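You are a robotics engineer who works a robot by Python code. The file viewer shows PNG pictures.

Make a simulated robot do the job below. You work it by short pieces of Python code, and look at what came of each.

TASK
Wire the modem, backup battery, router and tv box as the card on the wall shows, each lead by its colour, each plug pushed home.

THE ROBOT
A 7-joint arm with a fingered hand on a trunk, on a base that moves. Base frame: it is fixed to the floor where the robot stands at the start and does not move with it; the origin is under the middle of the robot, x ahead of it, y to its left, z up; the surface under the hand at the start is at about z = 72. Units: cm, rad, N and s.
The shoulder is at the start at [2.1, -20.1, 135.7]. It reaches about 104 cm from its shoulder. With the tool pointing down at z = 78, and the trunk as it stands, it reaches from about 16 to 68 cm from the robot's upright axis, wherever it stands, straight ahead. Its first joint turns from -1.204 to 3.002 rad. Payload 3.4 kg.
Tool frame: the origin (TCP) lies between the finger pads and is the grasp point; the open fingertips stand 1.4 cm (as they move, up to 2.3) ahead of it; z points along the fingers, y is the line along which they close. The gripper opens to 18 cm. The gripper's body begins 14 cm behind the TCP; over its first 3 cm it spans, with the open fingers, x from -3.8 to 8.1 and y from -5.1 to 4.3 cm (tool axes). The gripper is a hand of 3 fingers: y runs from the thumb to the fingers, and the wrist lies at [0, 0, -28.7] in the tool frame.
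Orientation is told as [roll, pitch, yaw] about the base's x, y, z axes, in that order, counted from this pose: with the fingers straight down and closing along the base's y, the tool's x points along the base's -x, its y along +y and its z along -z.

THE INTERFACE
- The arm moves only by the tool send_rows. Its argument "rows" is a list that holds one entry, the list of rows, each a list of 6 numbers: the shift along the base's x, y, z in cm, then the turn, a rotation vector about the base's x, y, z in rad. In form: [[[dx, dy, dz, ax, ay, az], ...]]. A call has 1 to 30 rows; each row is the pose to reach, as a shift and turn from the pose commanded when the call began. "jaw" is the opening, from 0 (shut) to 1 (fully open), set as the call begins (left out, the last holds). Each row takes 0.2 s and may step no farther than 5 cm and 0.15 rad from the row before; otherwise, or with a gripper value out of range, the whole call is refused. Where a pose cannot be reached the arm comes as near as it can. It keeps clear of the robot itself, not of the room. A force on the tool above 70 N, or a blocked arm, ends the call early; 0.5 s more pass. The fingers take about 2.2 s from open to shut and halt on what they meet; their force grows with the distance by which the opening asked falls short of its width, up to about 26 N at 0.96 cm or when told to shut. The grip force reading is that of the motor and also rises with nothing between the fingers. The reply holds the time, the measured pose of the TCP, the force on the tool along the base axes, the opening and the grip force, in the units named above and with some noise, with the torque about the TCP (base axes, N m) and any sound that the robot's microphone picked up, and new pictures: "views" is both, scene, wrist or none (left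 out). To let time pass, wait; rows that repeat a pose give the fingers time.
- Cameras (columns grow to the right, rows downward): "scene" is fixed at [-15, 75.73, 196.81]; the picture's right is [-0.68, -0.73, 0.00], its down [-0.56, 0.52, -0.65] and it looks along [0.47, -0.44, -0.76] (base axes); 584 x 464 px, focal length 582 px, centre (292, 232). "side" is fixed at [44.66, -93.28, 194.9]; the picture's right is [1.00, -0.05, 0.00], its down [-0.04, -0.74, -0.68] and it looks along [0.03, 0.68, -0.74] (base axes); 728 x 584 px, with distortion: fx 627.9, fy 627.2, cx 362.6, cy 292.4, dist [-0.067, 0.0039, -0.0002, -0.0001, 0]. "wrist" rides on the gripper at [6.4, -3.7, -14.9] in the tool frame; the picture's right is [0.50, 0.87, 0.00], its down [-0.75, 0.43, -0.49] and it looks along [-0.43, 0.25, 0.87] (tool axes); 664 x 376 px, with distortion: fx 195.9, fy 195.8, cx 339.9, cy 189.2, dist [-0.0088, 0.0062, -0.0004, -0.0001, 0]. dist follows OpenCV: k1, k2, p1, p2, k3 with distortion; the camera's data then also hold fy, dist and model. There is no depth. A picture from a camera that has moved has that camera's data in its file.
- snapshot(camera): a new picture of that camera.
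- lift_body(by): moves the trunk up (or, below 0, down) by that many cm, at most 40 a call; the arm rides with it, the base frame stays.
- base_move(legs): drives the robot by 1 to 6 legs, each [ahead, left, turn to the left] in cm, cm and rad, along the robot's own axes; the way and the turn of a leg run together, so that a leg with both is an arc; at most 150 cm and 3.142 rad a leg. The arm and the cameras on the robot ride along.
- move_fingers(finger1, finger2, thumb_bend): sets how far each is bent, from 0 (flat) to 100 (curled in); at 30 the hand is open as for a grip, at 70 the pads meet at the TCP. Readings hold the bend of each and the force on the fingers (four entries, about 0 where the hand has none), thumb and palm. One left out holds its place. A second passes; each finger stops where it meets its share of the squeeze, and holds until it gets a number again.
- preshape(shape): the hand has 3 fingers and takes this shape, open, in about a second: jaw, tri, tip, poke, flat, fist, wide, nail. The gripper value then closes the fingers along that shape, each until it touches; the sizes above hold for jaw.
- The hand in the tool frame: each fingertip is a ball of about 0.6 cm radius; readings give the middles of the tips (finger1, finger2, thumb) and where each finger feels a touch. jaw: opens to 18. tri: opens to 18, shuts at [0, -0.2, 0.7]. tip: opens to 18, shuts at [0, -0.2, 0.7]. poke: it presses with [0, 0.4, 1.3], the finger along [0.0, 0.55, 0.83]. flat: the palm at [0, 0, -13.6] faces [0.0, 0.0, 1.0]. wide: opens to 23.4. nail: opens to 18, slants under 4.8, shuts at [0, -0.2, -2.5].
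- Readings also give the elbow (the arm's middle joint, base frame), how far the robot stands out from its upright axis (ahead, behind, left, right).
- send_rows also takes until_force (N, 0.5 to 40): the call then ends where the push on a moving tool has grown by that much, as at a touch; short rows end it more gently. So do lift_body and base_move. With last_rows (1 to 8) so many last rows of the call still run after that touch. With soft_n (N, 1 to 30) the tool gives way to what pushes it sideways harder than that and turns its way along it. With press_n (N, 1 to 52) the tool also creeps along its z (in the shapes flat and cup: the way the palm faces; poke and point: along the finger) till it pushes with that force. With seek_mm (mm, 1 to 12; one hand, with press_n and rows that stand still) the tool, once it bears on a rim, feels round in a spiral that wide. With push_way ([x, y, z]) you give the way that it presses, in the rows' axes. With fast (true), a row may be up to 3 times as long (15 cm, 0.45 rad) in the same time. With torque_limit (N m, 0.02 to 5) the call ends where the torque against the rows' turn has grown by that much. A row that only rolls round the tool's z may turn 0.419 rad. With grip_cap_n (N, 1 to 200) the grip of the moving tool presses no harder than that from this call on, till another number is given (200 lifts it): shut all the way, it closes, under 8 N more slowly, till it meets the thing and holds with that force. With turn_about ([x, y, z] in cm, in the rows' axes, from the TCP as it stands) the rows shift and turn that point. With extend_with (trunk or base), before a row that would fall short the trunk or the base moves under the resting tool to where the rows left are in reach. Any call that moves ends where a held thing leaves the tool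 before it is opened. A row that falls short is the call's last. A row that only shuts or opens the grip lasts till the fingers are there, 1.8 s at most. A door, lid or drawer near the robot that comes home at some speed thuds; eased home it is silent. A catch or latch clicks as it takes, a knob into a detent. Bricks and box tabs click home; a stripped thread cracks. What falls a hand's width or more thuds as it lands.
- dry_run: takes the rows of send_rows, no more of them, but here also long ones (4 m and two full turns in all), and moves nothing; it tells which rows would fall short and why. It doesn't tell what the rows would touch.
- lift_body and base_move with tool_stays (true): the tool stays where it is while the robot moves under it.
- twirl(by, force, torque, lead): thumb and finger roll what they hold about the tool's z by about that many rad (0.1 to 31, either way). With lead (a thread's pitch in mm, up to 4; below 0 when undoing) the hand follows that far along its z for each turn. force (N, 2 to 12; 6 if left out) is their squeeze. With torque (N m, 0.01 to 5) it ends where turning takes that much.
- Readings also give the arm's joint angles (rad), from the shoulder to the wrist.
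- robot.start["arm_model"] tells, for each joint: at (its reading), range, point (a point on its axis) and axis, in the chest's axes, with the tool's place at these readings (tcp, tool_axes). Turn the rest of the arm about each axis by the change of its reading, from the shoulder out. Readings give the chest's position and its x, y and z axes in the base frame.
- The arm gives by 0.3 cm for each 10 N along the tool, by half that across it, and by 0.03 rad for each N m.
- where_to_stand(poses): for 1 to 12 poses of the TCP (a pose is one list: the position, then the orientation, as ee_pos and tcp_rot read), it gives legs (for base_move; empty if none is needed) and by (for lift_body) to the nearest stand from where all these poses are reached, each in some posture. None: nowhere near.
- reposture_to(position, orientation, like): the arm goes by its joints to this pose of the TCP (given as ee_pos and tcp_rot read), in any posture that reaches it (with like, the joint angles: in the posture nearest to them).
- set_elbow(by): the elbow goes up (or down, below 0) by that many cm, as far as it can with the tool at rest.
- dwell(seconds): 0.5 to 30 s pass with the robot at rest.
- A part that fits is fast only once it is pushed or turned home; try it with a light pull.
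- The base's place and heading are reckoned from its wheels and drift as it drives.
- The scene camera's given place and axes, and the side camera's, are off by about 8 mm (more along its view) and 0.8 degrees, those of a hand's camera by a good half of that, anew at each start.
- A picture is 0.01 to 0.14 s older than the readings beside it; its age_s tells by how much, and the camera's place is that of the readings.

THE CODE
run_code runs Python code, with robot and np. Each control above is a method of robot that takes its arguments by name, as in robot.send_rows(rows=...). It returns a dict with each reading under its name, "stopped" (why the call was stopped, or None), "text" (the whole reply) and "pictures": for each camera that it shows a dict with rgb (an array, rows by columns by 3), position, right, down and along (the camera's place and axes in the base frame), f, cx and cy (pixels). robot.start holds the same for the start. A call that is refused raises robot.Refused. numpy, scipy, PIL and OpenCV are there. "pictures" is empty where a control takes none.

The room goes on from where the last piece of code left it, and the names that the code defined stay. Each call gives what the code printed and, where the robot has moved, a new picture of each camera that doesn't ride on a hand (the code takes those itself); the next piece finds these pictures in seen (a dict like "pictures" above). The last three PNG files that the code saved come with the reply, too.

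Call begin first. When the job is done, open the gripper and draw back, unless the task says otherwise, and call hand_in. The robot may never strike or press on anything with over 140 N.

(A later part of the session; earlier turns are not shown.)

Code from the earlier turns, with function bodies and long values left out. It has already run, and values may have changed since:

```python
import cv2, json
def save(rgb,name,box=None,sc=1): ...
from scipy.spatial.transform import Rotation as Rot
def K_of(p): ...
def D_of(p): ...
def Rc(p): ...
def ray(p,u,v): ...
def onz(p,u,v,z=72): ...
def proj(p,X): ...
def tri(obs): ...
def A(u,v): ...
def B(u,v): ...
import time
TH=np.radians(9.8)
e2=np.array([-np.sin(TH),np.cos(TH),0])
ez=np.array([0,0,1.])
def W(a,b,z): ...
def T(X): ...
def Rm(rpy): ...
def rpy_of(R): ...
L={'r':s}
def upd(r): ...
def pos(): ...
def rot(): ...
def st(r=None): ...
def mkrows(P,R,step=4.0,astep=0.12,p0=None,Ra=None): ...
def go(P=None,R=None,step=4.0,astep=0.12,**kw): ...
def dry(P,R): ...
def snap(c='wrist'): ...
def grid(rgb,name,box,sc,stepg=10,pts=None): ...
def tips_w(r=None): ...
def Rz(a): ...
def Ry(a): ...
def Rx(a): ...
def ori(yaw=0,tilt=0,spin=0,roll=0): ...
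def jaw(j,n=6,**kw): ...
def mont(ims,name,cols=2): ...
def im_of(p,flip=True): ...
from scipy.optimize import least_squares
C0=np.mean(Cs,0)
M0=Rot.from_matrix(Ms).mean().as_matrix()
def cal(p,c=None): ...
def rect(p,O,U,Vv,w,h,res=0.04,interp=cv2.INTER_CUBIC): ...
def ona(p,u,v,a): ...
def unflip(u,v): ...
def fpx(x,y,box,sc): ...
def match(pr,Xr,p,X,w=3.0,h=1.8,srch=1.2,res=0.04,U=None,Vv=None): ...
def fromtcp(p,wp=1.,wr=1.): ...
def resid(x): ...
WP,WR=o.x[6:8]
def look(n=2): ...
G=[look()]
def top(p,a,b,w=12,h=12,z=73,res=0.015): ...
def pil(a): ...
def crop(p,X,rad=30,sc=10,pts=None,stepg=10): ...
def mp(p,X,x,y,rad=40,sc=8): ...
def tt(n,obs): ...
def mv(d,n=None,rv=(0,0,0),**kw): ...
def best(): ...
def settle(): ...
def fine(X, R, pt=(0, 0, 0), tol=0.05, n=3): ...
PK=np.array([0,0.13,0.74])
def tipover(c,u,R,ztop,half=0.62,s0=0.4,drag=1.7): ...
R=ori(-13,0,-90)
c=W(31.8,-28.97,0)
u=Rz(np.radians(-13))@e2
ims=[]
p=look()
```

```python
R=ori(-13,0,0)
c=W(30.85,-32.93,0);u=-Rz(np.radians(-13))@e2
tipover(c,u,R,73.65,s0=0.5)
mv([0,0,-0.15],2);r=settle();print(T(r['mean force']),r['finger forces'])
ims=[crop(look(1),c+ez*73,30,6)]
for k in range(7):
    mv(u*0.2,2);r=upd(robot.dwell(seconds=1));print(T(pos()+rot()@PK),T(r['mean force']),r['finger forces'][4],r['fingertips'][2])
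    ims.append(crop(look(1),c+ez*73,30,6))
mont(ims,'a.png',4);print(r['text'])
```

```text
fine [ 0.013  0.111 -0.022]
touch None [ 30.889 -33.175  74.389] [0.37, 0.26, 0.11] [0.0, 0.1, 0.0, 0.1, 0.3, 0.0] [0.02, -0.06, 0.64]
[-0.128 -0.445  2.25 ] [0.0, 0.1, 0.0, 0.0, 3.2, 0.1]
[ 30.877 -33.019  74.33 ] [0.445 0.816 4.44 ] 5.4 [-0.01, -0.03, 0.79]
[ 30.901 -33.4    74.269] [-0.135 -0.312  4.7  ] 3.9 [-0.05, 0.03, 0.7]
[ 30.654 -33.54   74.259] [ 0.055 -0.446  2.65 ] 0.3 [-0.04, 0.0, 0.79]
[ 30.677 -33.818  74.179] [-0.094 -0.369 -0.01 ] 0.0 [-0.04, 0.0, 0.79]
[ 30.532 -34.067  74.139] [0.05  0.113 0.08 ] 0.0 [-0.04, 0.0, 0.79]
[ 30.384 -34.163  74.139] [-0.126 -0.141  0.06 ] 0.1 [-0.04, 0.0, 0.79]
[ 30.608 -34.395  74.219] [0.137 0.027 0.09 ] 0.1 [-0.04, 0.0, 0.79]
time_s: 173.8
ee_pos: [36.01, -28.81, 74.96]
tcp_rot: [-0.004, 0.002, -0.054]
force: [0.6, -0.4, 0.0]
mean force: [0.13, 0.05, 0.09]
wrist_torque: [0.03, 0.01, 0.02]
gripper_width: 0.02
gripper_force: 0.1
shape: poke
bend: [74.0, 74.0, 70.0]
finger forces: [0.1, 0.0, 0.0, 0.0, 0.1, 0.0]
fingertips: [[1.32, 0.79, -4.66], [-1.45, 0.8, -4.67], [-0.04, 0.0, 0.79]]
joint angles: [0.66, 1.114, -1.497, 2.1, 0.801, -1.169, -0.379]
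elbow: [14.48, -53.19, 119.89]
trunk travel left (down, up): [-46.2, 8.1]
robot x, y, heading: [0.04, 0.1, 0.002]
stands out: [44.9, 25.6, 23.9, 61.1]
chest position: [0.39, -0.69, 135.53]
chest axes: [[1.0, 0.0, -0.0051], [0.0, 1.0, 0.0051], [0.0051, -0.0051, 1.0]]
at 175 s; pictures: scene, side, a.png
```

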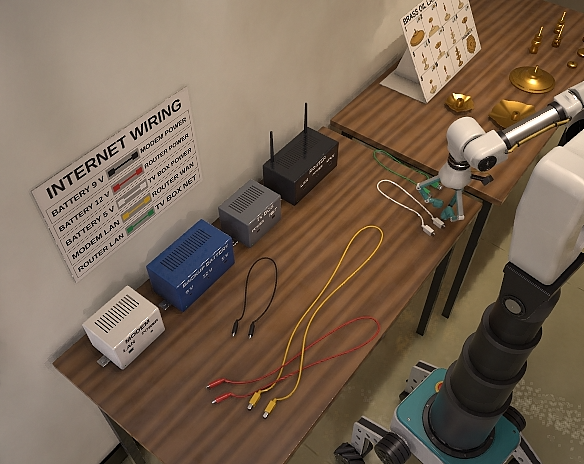

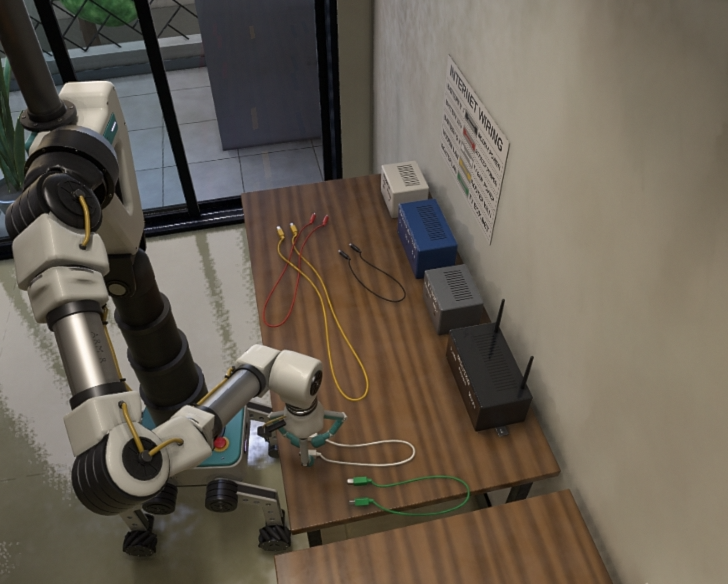

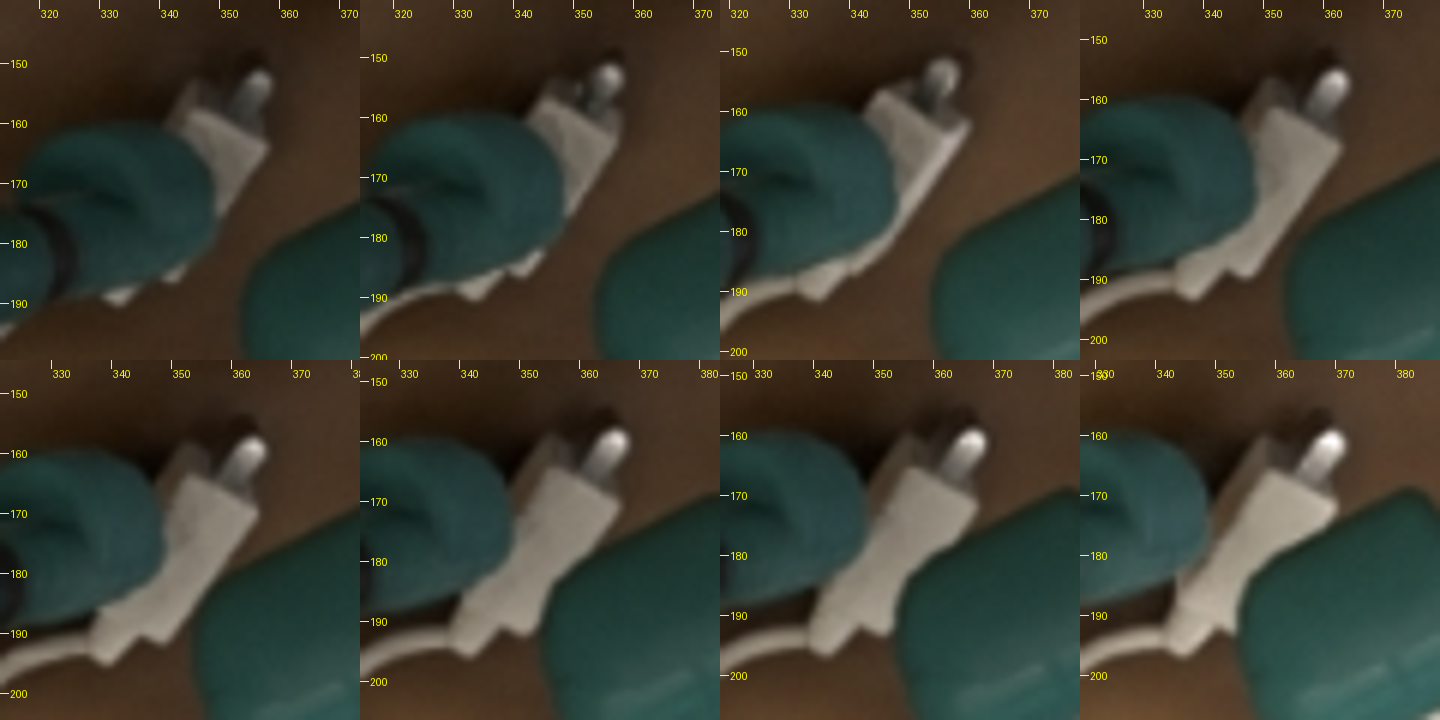

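```python
mv([0,0,3],3)
R=ori(-13,0,-90)
c=W(31.0,-32.95,0)
tipover(c,u,R,73.7,s0=0.75)
ims=[crop(look(1),c+ez*73,36,6)]
for k in range(3):
    mv(u*0.6,8,press_n=3);r=settle();print(r['stopped'],T(pos()+rot()@PK),T(r['mean force']),r['finger forces'][4],r['fingertips'][2])
    ims.append(crop(look(1),c+ez*73,36,6))
mv([0,0,4],4);go(W(35,-30,79),ori(-13,0,-60));p=look();ims.append(pil(top(p,32,-31,12,12,73.3,12/432)))
mont(ims,'a.png',3)
```

```text
fine [-0.022  0.029  0.151]
touch None [ 30.904 -32.715  74.3  ] [-0.19, 0.17, 2.7] [0.0, 0.0, 0.0, 0.1, 1.8, 0.0] [-0.02, -0.07, 0.64]
None [ 30.911 -33.497  74.15 ] [-0.096  0.443  3.58 ] 3.3 [-0.04, 0.11, 0.64]
None [ 30.767 -33.918  74.3  ] [-0.254  0.47   4.28 ] 4.0 [0.0, 0.03, 0.74]
None [ 30.535 -34.671  74.21 ] [-0.349 -0.965  2.27 ] 2.0 [0.0, 0.03, 0.74]
at 204 s; pictures: scene, side, a.png
```

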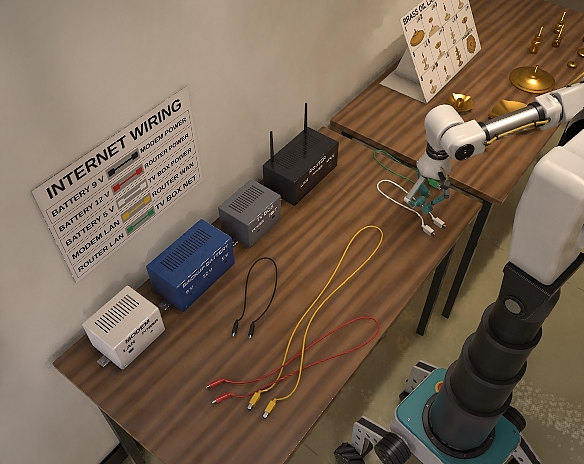

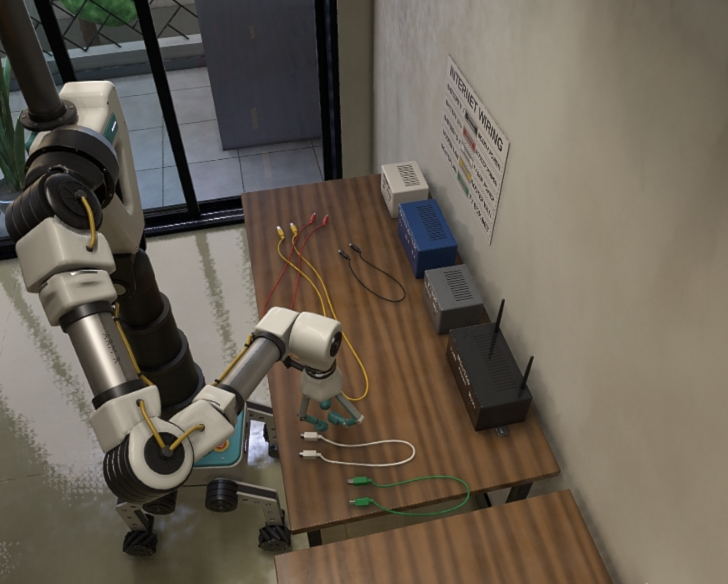

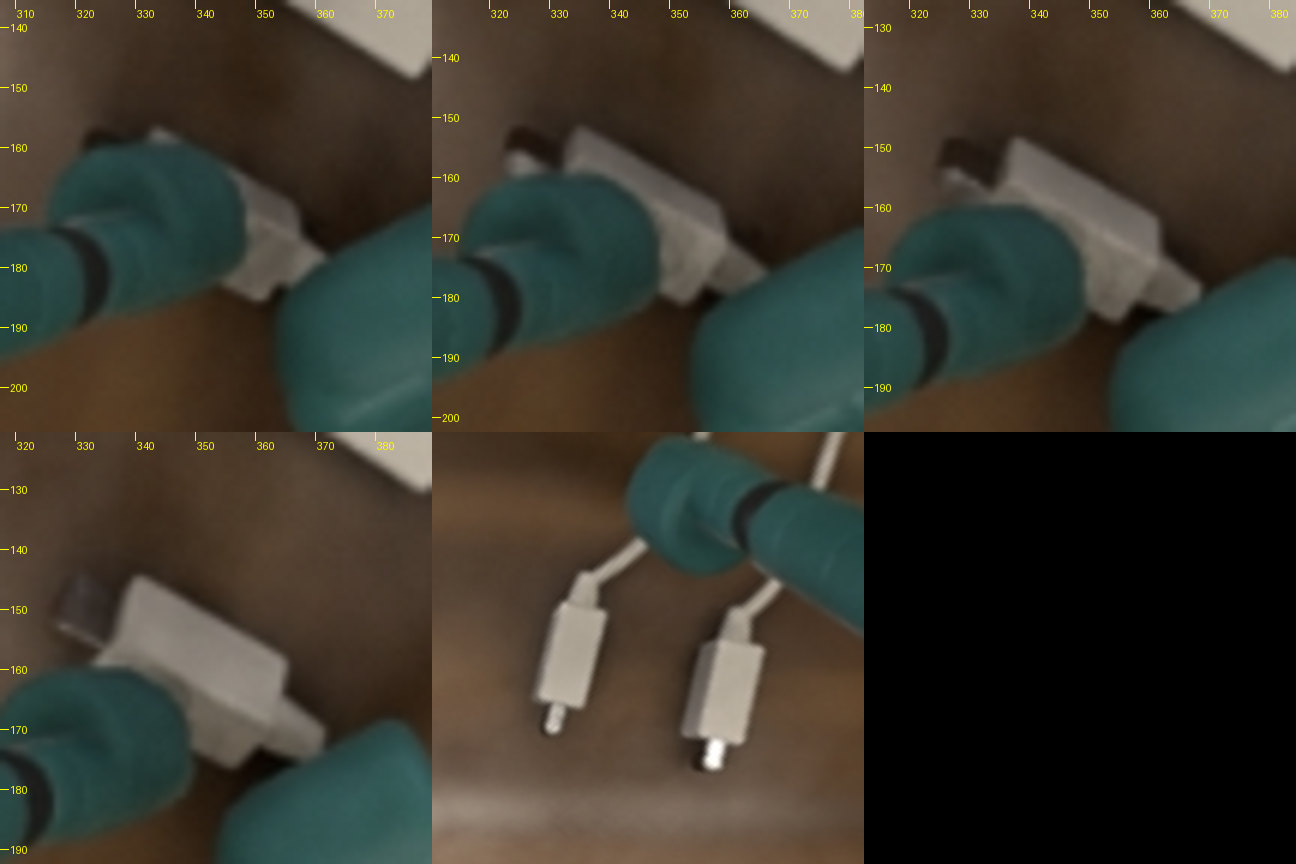

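```python
ZT=72.08
def topx(a,b,w,res,x,y,z=73.3): return W(a+w/2-y*res,b+w/2-x*res,z)
def arcflip(c,u,R,half=0.62,h=1.1,thmax=75,th0=0,show=None):
    piv=np.array([c[0],c[1],ZT])+u*half;d=2*half+0.6
    def bc(t):
        t=np.radians(t);return piv+u*(-d*np.cos(t)+h*np.sin(t))+ez*(d*np.sin(t)+h*np.cos(t))
    X=bc(th0)-u*0.45
    go(X+ez*4-R@PK,R);fine(X+ez*1.5,R,PK,n=1);go(X-R@PK,R,step=1);print('fine',fine(X,R,PK,n=1),L['r']['finger forces'])
    pts=[X+u*0.2,X+u*0.4]+[bc(t) for t in np.arange(th0+4,thmax+1,5)]
    rows=[list(map(float,np.r_[q-X,0,0,0])) for q in pts]
    r=upd(robot.send_rows(rows=[rows]));print(r['stopped'],r['force'])
    if show is not None: show.append(crop(look(1),piv+ez,36,6))
    mv([0,0,4],3)
f=topx(32,-31,12,12/432,724-432,743-432);b=topx(32,-31,12,12/432,742-432,642-432);print(T(f),T(b))
c=(f+b)/2+e2*0.15
ims=[]
go(W(32,-32,80),ori(-13,0,-140))
arcflip(c,u,ori(-13,0,-180),show=ims)
go(W(35,-30,79),ori(-13,0,-60));p=look();ims.append(pil(top(p,32,-31,12,12,73.3,12/432)))
mont(ims,'a.png',3)
```

```text
[ 29.361 -33.111  73.3  ] [ 32.167 -33.611  73.3  ]
fine [ 0.106 -0.144  0.091] [0.1, 0.1, 0.1, 0.1, 0.0, 0.0]
None [-0.2, 0.2, 0.3]
at 223 s; pictures: scene, side, a.png
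```

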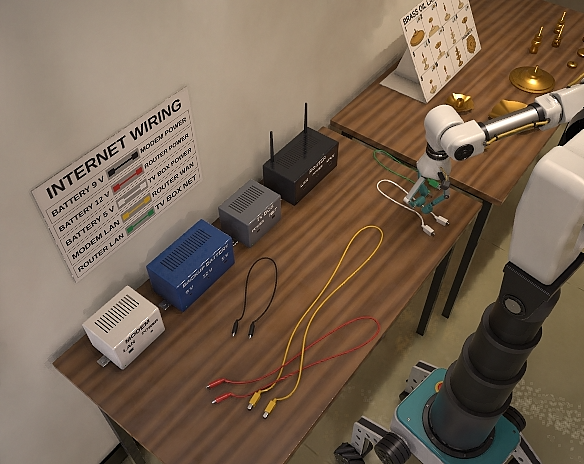

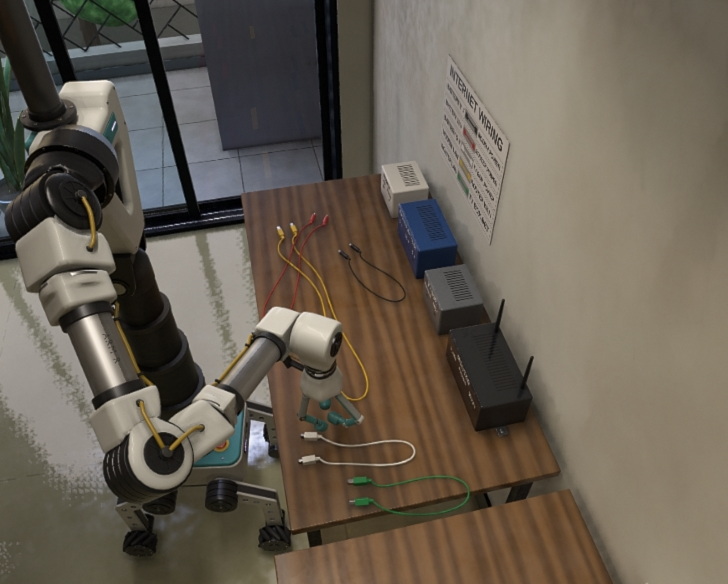

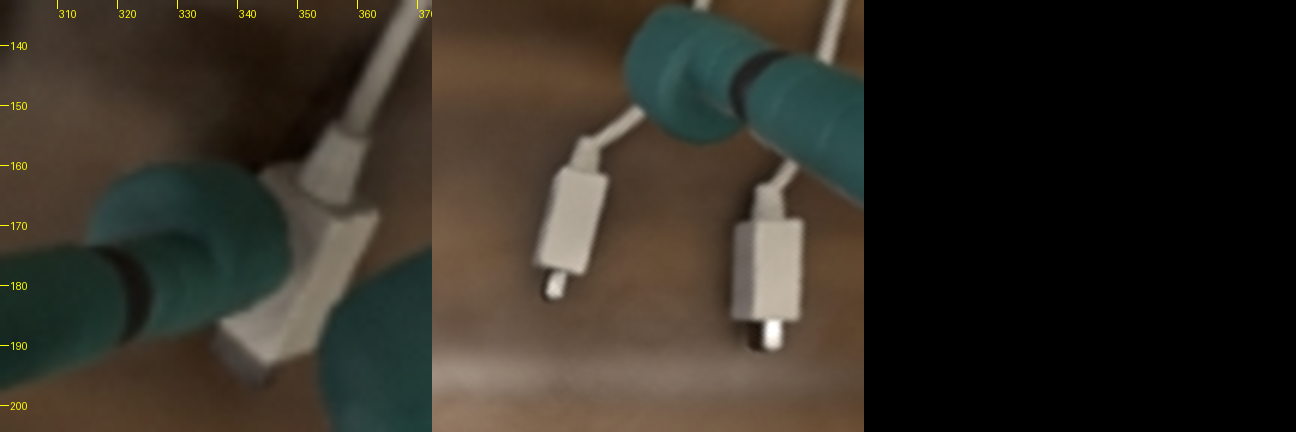

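```python
f=topx(32,-31,12,12/432,562-432,271);b=topx(32,-31,12,12/432,586-432,172);print(T(f),T(b))
c=(f+b)/2;u=Rz(np.radians(-13))@e2;R=ori(-13,0,0)
half=.62;h=1.1;piv=np.array([c[0],c[1],ZT])+u*half;d=2*half+0.6
def bc(t,h=1.1):
    t=np.radians(t);return piv+u*(-d*np.cos(t)+h*np.sin(t))+ez*(d*np.sin(t)+h*np.cos(t))
X=bc(0)-u*0.45
go(X+ez*4-R@PK,R);fine(X+ez*1.5,R,PK,n=1);go(X-R@PK,R,step=1);print('fine',fine(X,R,PK,n=1),L['r']['finger forces'])
S=[look(1)];cur=X
for q in [bc(0),bc(15),bc(30),bc(45),bc(60),bc(75),bc(75)+u*.5-ez*.1,bc(75)+u*1.0-ez*.25]:
    mv(q-cur,3);cur=q;S.append(look(1));print(T(S[-1]['Pt']+S[-1]['Rt']@PK),T(L['r']['mean force']))
mont([crop(p,piv+ez,36,6) for p in S],'a.png',3)
```

```text
[ 30.472 -28.611  73.3  ] [ 33.222 -29.278  73.3  ]
fine [-0.11   0.01  -0.149] [0.0, 0.0, 0.1, 0.0, 0.0, 0.1]
[ 31.518 -30.068  73.128] [0.016 0.21  0.22 ]
[ 31.558 -29.72   73.609] [-0.086 -0.147  0.36 ]
[ 31.704 -29.303  73.96 ] [0.019 0.23  0.08 ]
[ 31.793 -28.938  74.177] [-0.699  0.709  0.12 ]
[ 31.912 -28.391  74.208] [-0.078  0.135  0.01 ]
[ 32.099 -27.91   74.305] [-0.086 -0.442  0.86 ]
[ 32.23  -27.309  74.148] [ 0.079 -1.952  2.93 ]
[ 32.392 -26.631  74.007] [ 0.134 -0.632  3.54 ]
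at 247 s; pictures: scene, side, a.png
```

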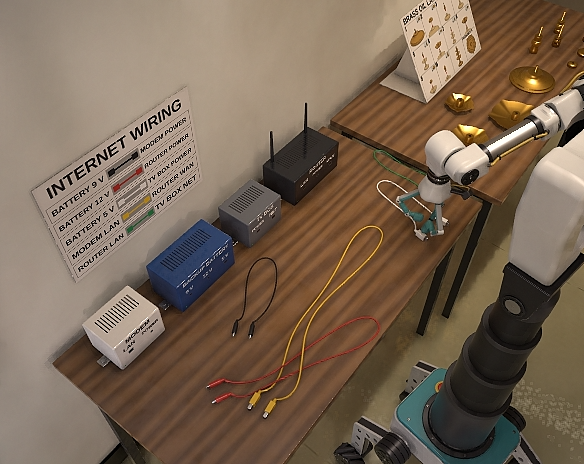

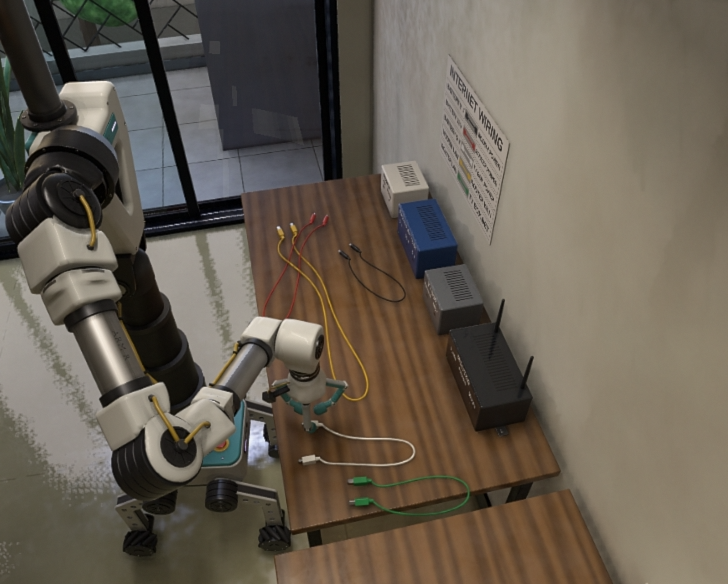

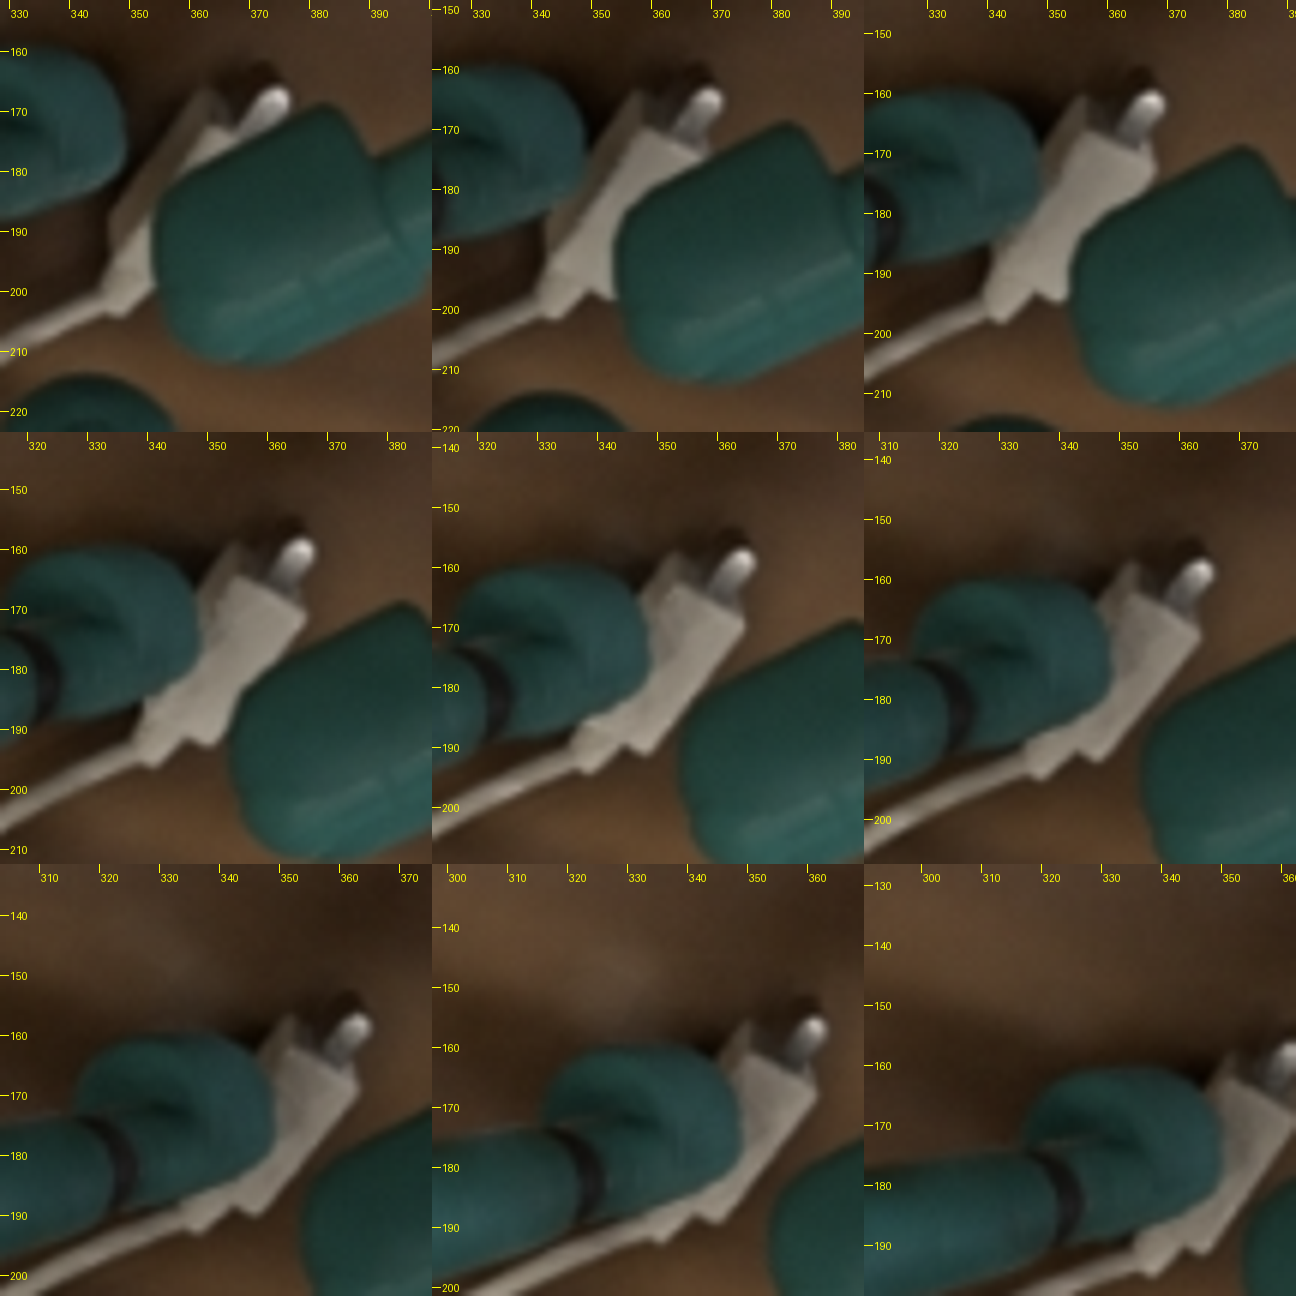

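```python
mv([0,0,6],4)
go(W(36,-28,84),ori(-13,0,-30))
upd(robot.preshape(shape='nail'));jaw(0.25,10);print(L['r']['fingertips'])
for f in (55,60,66):
    r=upd(robot.move_fingers(finger1=f,finger2=f));r=settle();print(r['bend'],r['fingertips'],r['shape'])
p=look();grid(p['rgb'],'a.png',(0,0,664,376),2,40,proj(p,p['Pt']+p['tips']@p['Rt'].T))
```

```text
[[2.48, 1.34, -2.38], [-2.53, 1.43, -2.49], [-0.04, -2.75, -2.49]]
[60.0, 60.0, 48.0] [[2.7, 1.55, 0.3], [-2.55, 1.43, 0.19], [-0.04, -2.75, -2.49]] fingers
[60.0, 60.0, 48.0] [[2.46, 1.4, 0.8], [-2.54, 1.34, 0.77], [-0.04, -2.75, -2.49]] fingers
[66.0, 66.0, 48.0] [[1.44, 0.83, 0.78], [-1.4, 0.8, 0.69], [-0.04, -2.75, -2.49]] fingers
at 261 s; pictures: scene, side, a.png
```

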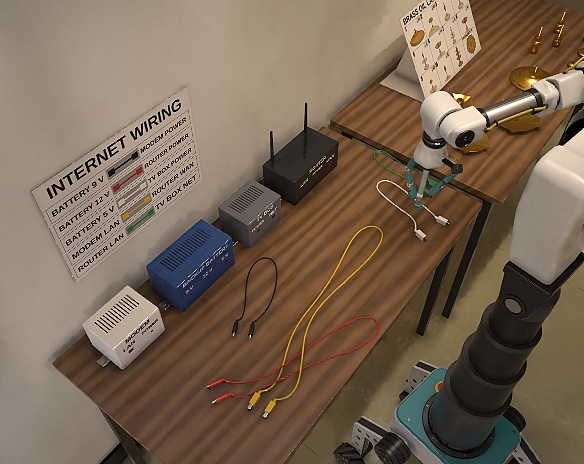

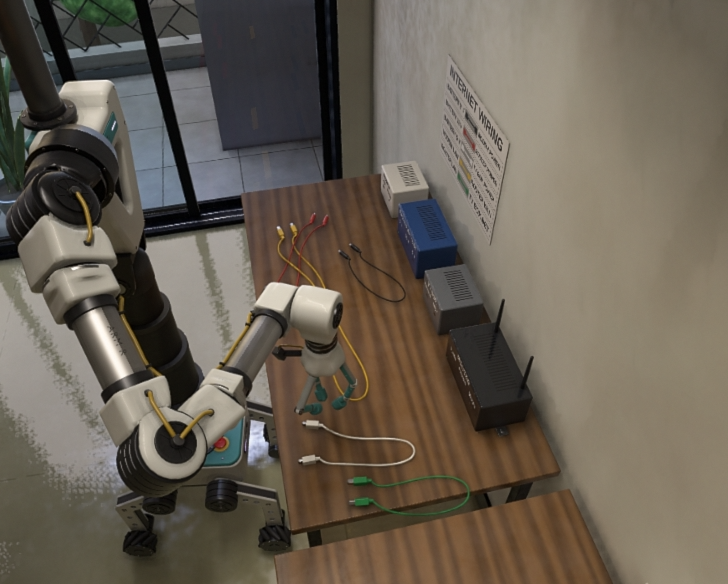

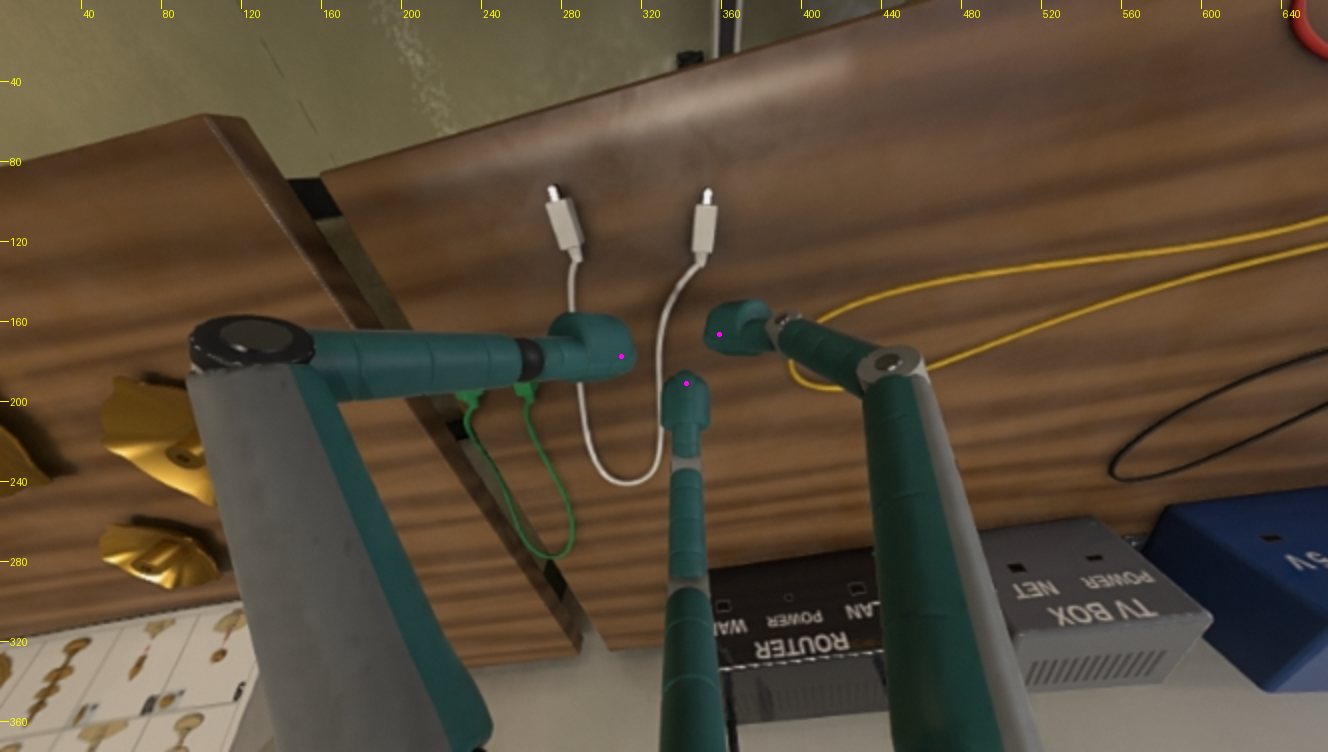

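```python
from PIL import ImageDraw
from scipy.ndimage import gaussian_filter, binary_dilation
# plug frame: x forward, y wide way, z thin way, origin = middle of the body
DIM={'usb':dict(L=2.75,w=1.6,t=1.25,nl=0.87,nw=1.2,nt=0.45,rl=0.9,r0=.42,r1=.28,round=False),
     'rj':dict(L=2.72,w=1.6,t=1.22,nl=1.3,nw=1.17,nt=0.8,rl=0.9,r0=.42,r1=.28,round=False),
     'bar':dict(L=2.7,w=1.2,t=1.2,nl=1.0,nw=.55,nt=.55,rl=0.9,r0=.42,r1=.28,round=True)}
def ring(x,w,t,rnd):
    if rnd: a=np.arange(12)*np.pi/6; return np.c_[np.full(12,x),w/2*np.cos(a),t/2*np.sin(a)]
    return np.array([[x,w/2,t/2],[x,-w/2,t/2],[x,-w/2,-t/2],[x,w/2,-t/2]])
def parts(D):
    h=D['L']/2;r=D['round']
    return [(ring(-h-D['rl'],2*D['r1'],2*D['r1'],True),ring(-h,2*D['r0'],2*D['r0'],True)),
            (ring(-h,D['w'],D['t'],r),ring(h,D['w'],D['t'],r)),
            (ring(h,D['nw'],D['nt'],r),ring(h+D['nl'],D['nw']*.92,D['nt']*.88,r))]
def faces(D,c,Q,cam):
    out=[];camx=((cam-c)@Q)[0];h=D['L']/2
    order=[0,1,2] if camx>h else ([2,1,0] if camx<-h else [0,2,1])
    P=parts(D)
    for k in order:
        A_,B_=[c+x@Q.T for x in P[k]];n=len(A_);cen=(A_.mean(0)+B_.mean(0))/2
        fs=[(np.array([A_[i],A_[(i+1)%n],B_[(i+1)%n],B_[i]]),i if n==4 else (i//2 if k==1 else i//4)) for i in range(n)]+[(A_,6),(B_,7)]
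        for F,i in fs:
            nn=np.cross(F[1]-F[0],F[2]-F[1]);m=F.mean(0)
            if nn@(m-cen)<0: nn=-nn
            if nn@(cam-m)>0: out.append((k*8+i,F))
    return out
def fproj(p,X):
    Y=(X-p['position'])@Rc(p);x=Y[:,0]/Y[:,2];y=Y[:,1]/Y[:,2];d=D_of(p);r2=x*x+y*y;k=1+d[0]*r2+d[1]*r2*r2
    return np.c_[p['f']*(x*k+2*d[2]*x*y+d[3]*(r2+2*x*x))+p['cx'],p.get('fy',p['f'])*(y*k+d[2]*(r2+2*y*y)+2*d[3]*x*y)+p['cy']]
def overlay(p,D,c,Q,rad=32,sc=8,gain=1.0,extra=None,cen=None):
    u,v=np.round(proj(p,c if cen is None else cen)[0]).astype(int)
    im=grid(np.clip(p['rgb']*gain,0,255),None,(u-rad,v-rad,u+rad,v+rad),sc,10);d=ImageDraw.Draw(im)
    for i,F in faces(D,c,Q,np.array(p['position'])):
        if i<8: continue
        uv=(fproj(p,F)+.5-[u-rad,v-rad])*sc;d.line([tuple(x) for x in np.r_[uv,uv[:1]]],fill=(255,0,255) if i<16 else (0,255,255))
    for F in (extra or []):
        uv=(fproj(p,F)+.5-[u-rad,v-rad])*sc;d.line([tuple(x) for x in np.r_[uv,uv[:1]]],fill=(0,255,0))
    return im
def teal(rgb):
    a=gaussian_filter(rgb,(.6,.6,0));r,g,b=a[...,0],a[...,1],a[...,2]
    return (g>r*1.15)&(b>r*1.0)&(b>g*.68)
SS=6
def cover(p,D,c,Q,box):
    w,h=box[2]-box[0],box[3]-box[1];lab=np.full((h*SS,w*SS),255,np.uint8)
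    ids=set()
    for i,F in faces(D,c,Q,np.array(p['position'])):
        uv=(fproj(p,F)+.5-box[:2])*SS-.5;cv2.fillConvexPoly(lab,np.round(uv*16).astype(np.int32),int(i),8,4);ids.add(i)
    return [cv2.GaussianBlur(cv2.resize((lab==i).astype(np.float32),(w,h),interpolation=cv2.INTER_AREA),(0,0),.65) for i in sorted(ids)]
def prep(p,D,c,Q,m=4):
    uv=np.concatenate([fproj(p,F) for i,F in faces(D,c,Q,np.array(p['position']))])
    box=np.r_[np.maximum(np.floor(uv.min(0))-m-1,0),np.minimum(np.ceil(uv.max(0))+m+2,p['rgb'].shape[1::-1])].astype(int)
    I=np.asarray(p['rgb'],float)[box[1]:box[3],box[0]:box[2]]
    cv=sum(cover(p,D,c,Q,box));mask=binary_dilation(cv>.3,iterations=m)&~binary_dilation(teal(I),iterations=1)
    yy,xx=np.mgrid[:I.shape[0],:I.shape[1]];xx=xx/I.shape[1]-.5;yy=yy/I.shape[0]-.5
    return box,np.sqrt(I[mask])*10,mask,np.c_[np.ones(mask.sum()),xx[mask],yy[mask],(xx*yy)[mask],(xx*xx)[mask],(yy*yy)[mask]],I[mask]
def fit(ps,D,c,Q,prior=None,free=(),rounds=2,m=4):
    D=dict(D)
    for rd in range(rounds):
        pre=[prep(p,D,c,Q,m) for p in ps]
        def unpack(x):
            D2=dict(D)
            for k,n in enumerate(free): D2[n]=D[n]+x[6+k]
            return c+Q@x[:3],Q@Rot.from_rotvec(x[3:6]).as_matrix(),D2
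        def res(x):
            c2,Q2,D2=unpack(x);out=[]
            for p,(box,_,mask,Bg,I) in zip(ps,pre):
                C=np.array([k[mask] for k in cover(p,D2,c2,Q2,box)]).T;A_=np.c_[C,Bg*(1-C.sum(1))[:,None]]
                co=np.linalg.solve(A_.T@A_+1e-3*np.eye(A_.shape[1]),A_.T@I);out.append((A_@co-I).ravel()/15)
            if prior: out.append(np.array(prior(c2,Q2,D2)))
            return np.concatenate(out)
        n=6+len(free);hs=np.r_[[.03]*3,[.04,.02,.02],[.03]*len(free)]
        def jac(x): return np.array([(res(x+np.eye(n)[i]*hs[i])-res(x-np.eye(n)[i]*hs[i]))/(2*hs[i]) for i in range(n)]).T
        o=least_squares(res,np.zeros(n),jac,x_scale=hs*5,max_nfev=15,loss='soft_l1');c,Q,D=unpack(o.x)
    return c,Q,D,np.sqrt((o.fun**2).mean())*15
def Qof(yaw,roll=0,pitch=0): return Rz(TH+np.radians(yaw))@Ry(np.radians(pitch))@Rx(np.radians(roll))
def ang(Q): return np.degrees(Rot.from_matrix(Rz(-TH)@Q).as_euler('ZYX'))
t0=time.time()
c,Q,Dw,e=fit([G[1],G[2],G[3]],DIM['usb'],W(31.83,-28.98,72.85),Qof(166,90),free=('L','w','t','nl','nw','nt'));print(T(c),ang(Q),Dw,e,time.time()-t0)
ims=[overlay(q,Dw,c,Q,28,7) for q in G[1:4]]
c,Q,Dg,e=fit([G[0],G[2],G[3],G[4]],DIM['rj'],W(40,-41.56,72.87),Qof(172,90),free=('L','w','t','nl','nw','nt'));print(T(c),ang(Q),Dg,e)
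mont(ims+[overlay(q,Dg,c,Q,28,7) for q in [G[0],G[3],G[4]]],'a.png',3)
```

```text
[ 31.889 -29.008  72.818] [165.466   2.484  89.644] {'L': np.float64(2.803544399251434), 'w': np.float64(1.4413941704200488), 't': np.float64(1.2579605715217845), 'nl': np.float64(0.879567316661498), 'nw': np.float64(1.3908075374456093), 'nt': np.float64(0.5284650887874492), 'rl': 0.9, 'r0': 0.42, 'r1': 0.28, 'round': False} 15.82273142141072 2.1393039226531982
[ 39.972 -41.572  72.928] [171.073   1.919  89.835] {'L': np.float64(2.7626113641645076), 'w': np.float64(1.4342445246336852), 't': np.float64(1.2265487738108782), 'nl': np.float64(1.2544197958499148), 'nw': np.float64(1.0925645589336255), 'nt': np.float64(0.8101618311856886), 'rl': 0.9, 'r0': 0.42, 'r1': 0.28, 'round': False} 9.621578697730103
at 261 s; pictures: a.png
```

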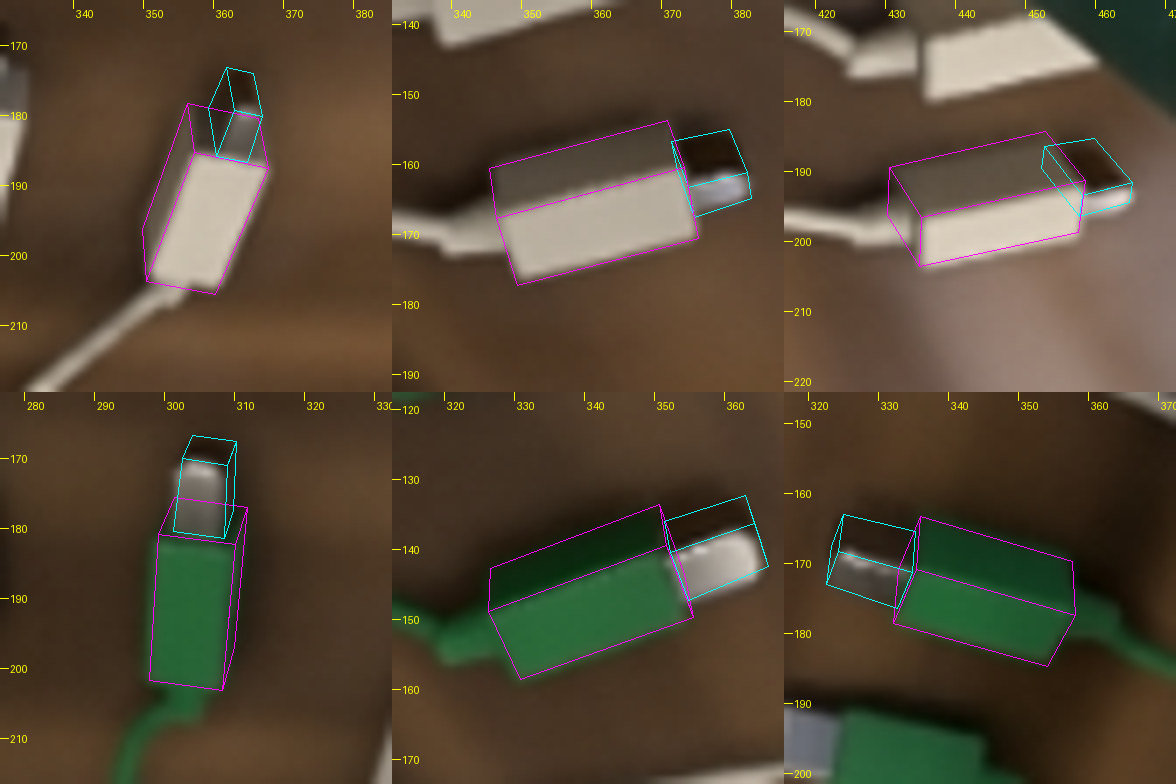

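```python
DIM['usb'].update(w=1.48,t=1.22);DIM['rj'].update(w=1.48,t=1.2,nl=1.27)
ZT=72.13
def ontable(c2,Q2,D2):
    low=min((c2+x@Q2.T)[:,2].min() for x in parts(D2)[1]);return [(low-ZT)*30,Q2[2,0]*60]
p0=p
f=onz(p0,707/2-.5,204/2-.5,73.6);b=onz(p0,703/2-.5,252/2-.5,73.6);d=T(f-b);print(T(f),T(b))
c,Q,_,e=fit([p0],DIM['usb'],(f+b)/2-ez*.74,Qof(np.degrees(np.arctan2(d[1],d[0])),90),ontable);print(T(c),ang(Q),e)
PIN=np.array([0,0.72,0.72])
def turn(P,yaw0,yaw1,tilt=0,spin=-90,n=3):
    for y in np.linspace(yaw0,yaw1,n+1)[1:]: go(P,ori(y,tilt,spin),astep=0.14)
upd(robot.move_fingers(finger1=60,finger2=60))
yw=ang(Q)[0]
turn(W(33,-26,82),47,yw,0)
R=ori(yw,15,-90);go(c+ez*3-R@PIN,R);st()
p=look();c,Q,_,e=fit([p0,p],DIM['usb'],c,Q,ontable);print(T(c),ang(Q),e)
mont([overlay(q,DIM['usb'],c,Q,40,7) for q in(p0,p)],'a.png')
```

```text
[ 31.262 -25.595  73.6  ] [ 33.937 -26.389  73.6  ]
[ 32.66  -26.037  72.89 ] [162.769   3.402  91.412] 11.79094170703054
t 267.8 T [ 33.308 -26.252  76.34 ] rpy [0.262, 0.0, 1.443] F [-0.377  0.167 -0.7  ] w 4.4 gf 0.0 stop None q [0.963, 0.869, -1.655, 1.944, 1.234, -1.307, -1.894]
[ 32.767 -26.03   73.076] [162.257   0.667  88.287] 13.83314122889813
at 269 s; pictures: scene, side, a.png
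```

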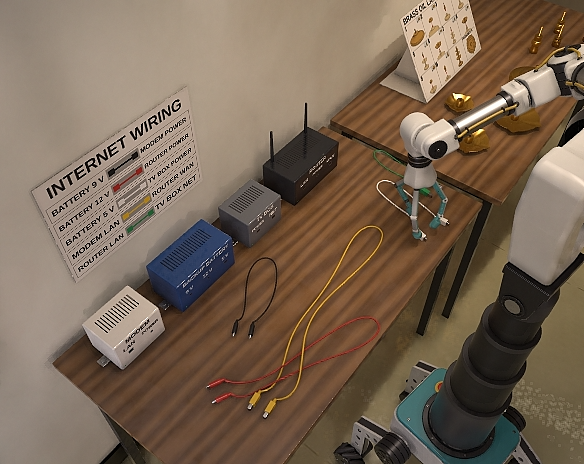

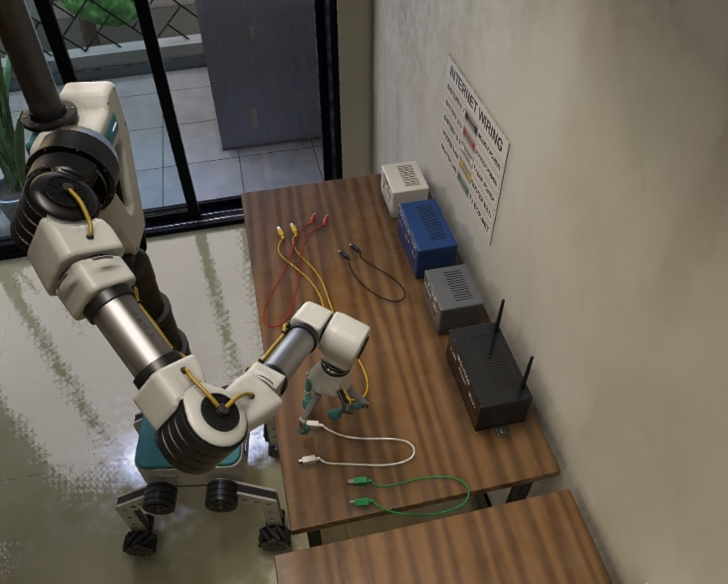

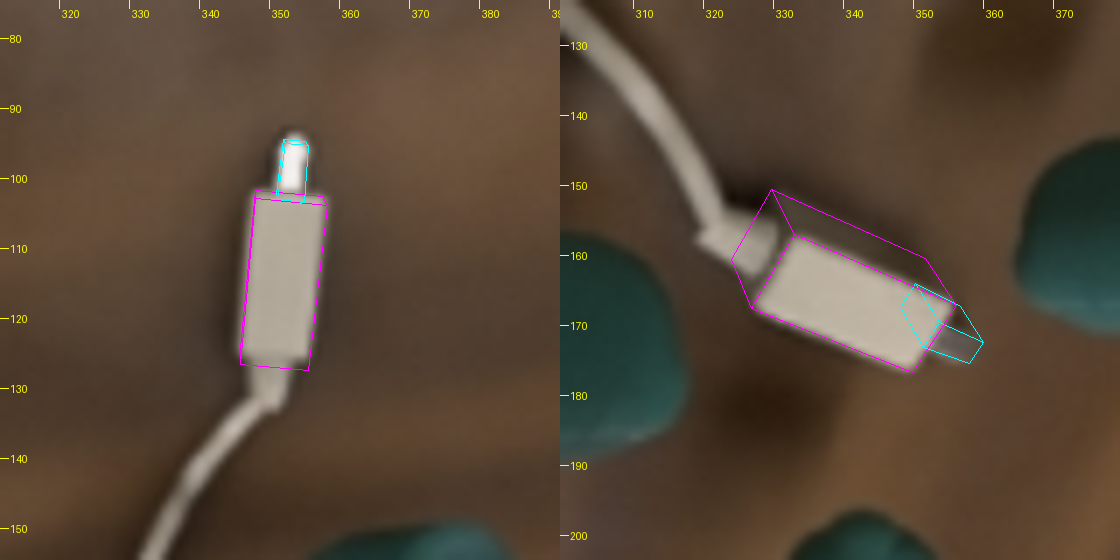

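```python
yw=ang(Q)[0];R=ori(yw,15,-90,-12)
X=c-Q[:,0]*0.3;X[2]=ZT+0.98
upd(robot.move_fingers(finger1=63,finger2=63))
go(X+ez*1.8-R@PIN,R,step=1);fine(X+ez*1.8,R,PIN,n=1);mv([0,0,-1.8],9,until_force=2);print(fine(X,R,PIN,n=1));settle();print(L['r']['mean force'],L['r']['finger forces'],T(tips_w()))
pa=look()
r=upd(robot.move_fingers(finger1=70,finger2=70));r=settle();print(r['text'])
pb=look()
mont([overlay(q,DIM['usb'],c,Q,40,7) for q in(pa,pb)],'a.png')
```

```text
[0.065 0.09  0.025]
[0.18, -0.22, 0.2] [0.1, 0.0, 0.0, 0.0, 0.1, 0.1] [[ 32.188 -27.816  72.89 ]
 [ 33.338 -24.309  73.755]
 [ 37.001 -27.761  75.368]]
time_s: 279.4
ee_pos: [37.85, -20.18, 73.85]
tcp_rot: [0.261, -0.208, 1.434]
force: [0.0, -0.5, 4.5]
mean force: [-0.75, 0.15, 3.64]
wrist_torque: [-0.03, 0.02, -0.03]
gripper_width: 3.32
gripper_force: 11.8
shape: fingers
bend: [68.0, 68.0, 48.0]
finger forces: [12.2, 12.1, 0.1, 0.0, 0.0, 0.0]
fingertips: [[1.02, 0.33, 0.9], [-1.04, 0.39, 0.99], [-0.04, -2.75, -2.49]]
touch: [[0.68, 0.36, 1.08], [-0.76, 0.45, 0.89], -]
joint angles: [0.885, 0.937, -1.6, 1.866, 1.33, -1.087, -2.124]
elbow: [21.75, -49.22, 119.18]
trunk travel left (down, up): [-46.1, 8.1]
robot x, y, heading: [0.04, 0.1, 0.002]
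stands out: [50.3, 25.6, 23.9, 57.0]
chest position: [0.34, -0.64, 135.39]
chest axes: [[1.0, 0.0, -0.0054], [0.0, 1.0, 0.0045], [0.0054, -0.0045, 1.0]]
at 280 s; pictures: scene, side, a.png
```

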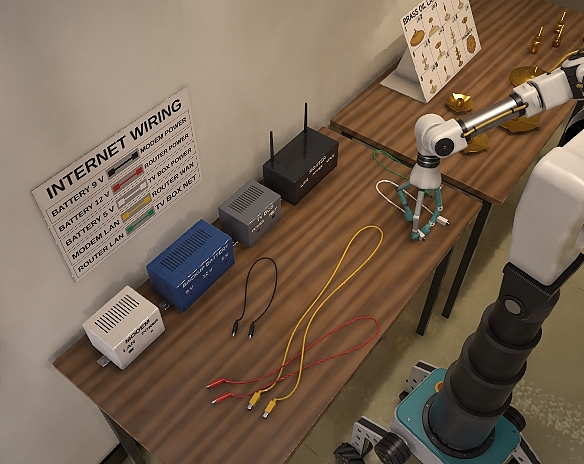

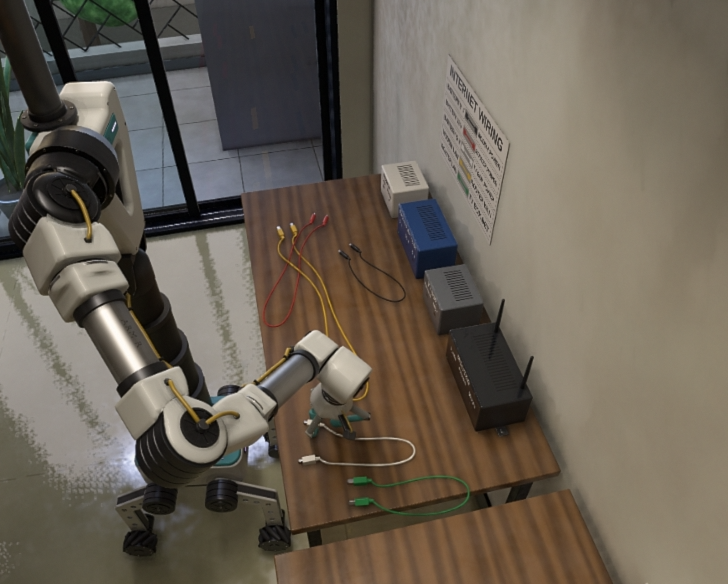

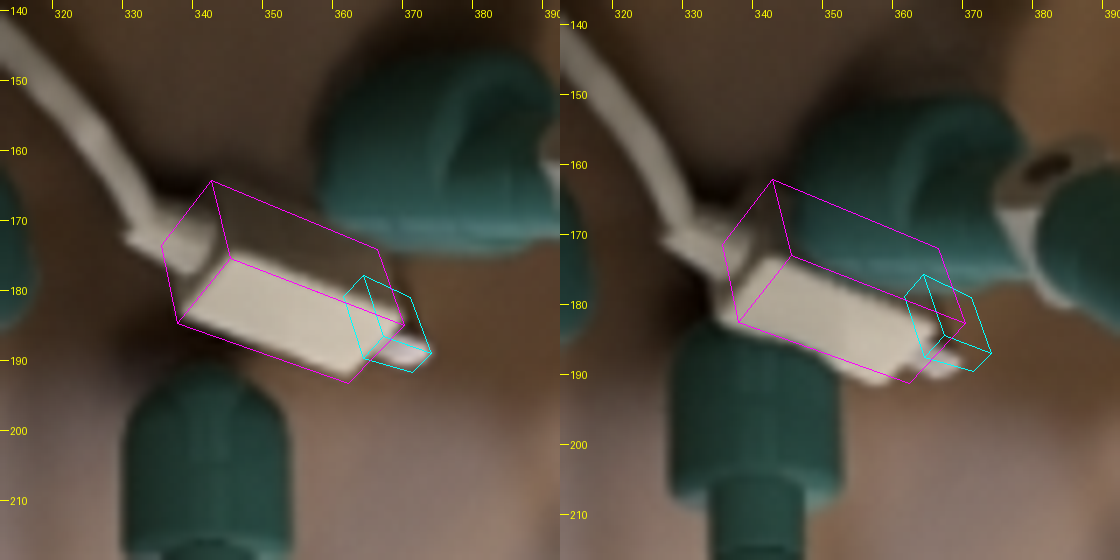

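```python
def inhand(p,c,Q): return (c-p['Pt'])@p['Rt'],p['Rt'].T@Q
def world(p,h): return p['Pt']+p['Rt']@h[0],p['Rt']@h[1]
def fith(p,h,D,w=25,tips=None):
    c,Q=world(p,h);mid=p['Pt']+p['Rt']@(p['tips'][:2].mean(0) if tips is None else tips)
    ax=p['Rt'][:,0]
    def pr(c2,Q2,D2): return [(c2-mid)@ax*w]
    c,Q,_,e=fit([p],D,c,Q,pr);return inhand(p,c,Q),e
def hrep(h,tilt=15,roll=0):
    Q=ori(0,tilt,-90,roll)@h[1];print('in hand c',h[0],'yaw,pitch,roll',ang(Q))
h0=inhand(pb,c-Q[:,0]*.3,Q);hrep(h0,15,-12)
h,e=fith(pb,h0,DIM['usb']);hrep(h,15,-12);ims=[overlay(pb,DIM['usb'],*world(pb,h),32,8)]
mv([0,0,4],8);p=look();print(L['r']['finger forces'],L['r']['fingertips'])
h,e=fith(p,h,DIM['usb']);hrep(h,15,-12);ims.append(overlay(p,DIM['usb'],*world(p,h),32,8))
upd(robot.dwell(seconds=5));p=look();print(L['r']['finger forces'],L['r']['fingertips'])
h,e=fith(p,h,DIM['usb']);hrep(h,15,-12);ims.append(overlay(p,DIM['usb'],*world(p,h),32,8))
mont(ims,'a.png',3)
```

```text
in hand c [0.212 0.672 0.907] yaw,pitch,roll [-0.115  0.704 88.311]
in hand c [0.001 0.713 1.002] yaw,pitch,roll [-2.358  0.12  86.   ]
[0.1, 0.0, 0.0, 0.0, 0.0, 0.0] [[0.64, 0.29, 0.84], [-0.57, 0.37, 0.63], [-0.04, -2.75, -2.49]]
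in hand c [0.03  0.726 1.288] yaw,pitch,roll [-10.014  19.119 100.436]
[0.0, 0.1, 0.0, 0.0, 0.0, 0.0] [[0.64, 0.29, 0.84], [-0.57, 0.37, 0.63], [-0.04, -2.75, -2.49]]
in hand c [0.03  0.726 1.288] yaw,pitch,roll [-10.014  19.119 100.436]
at 289 s; pictures: scene, side, a.png
```

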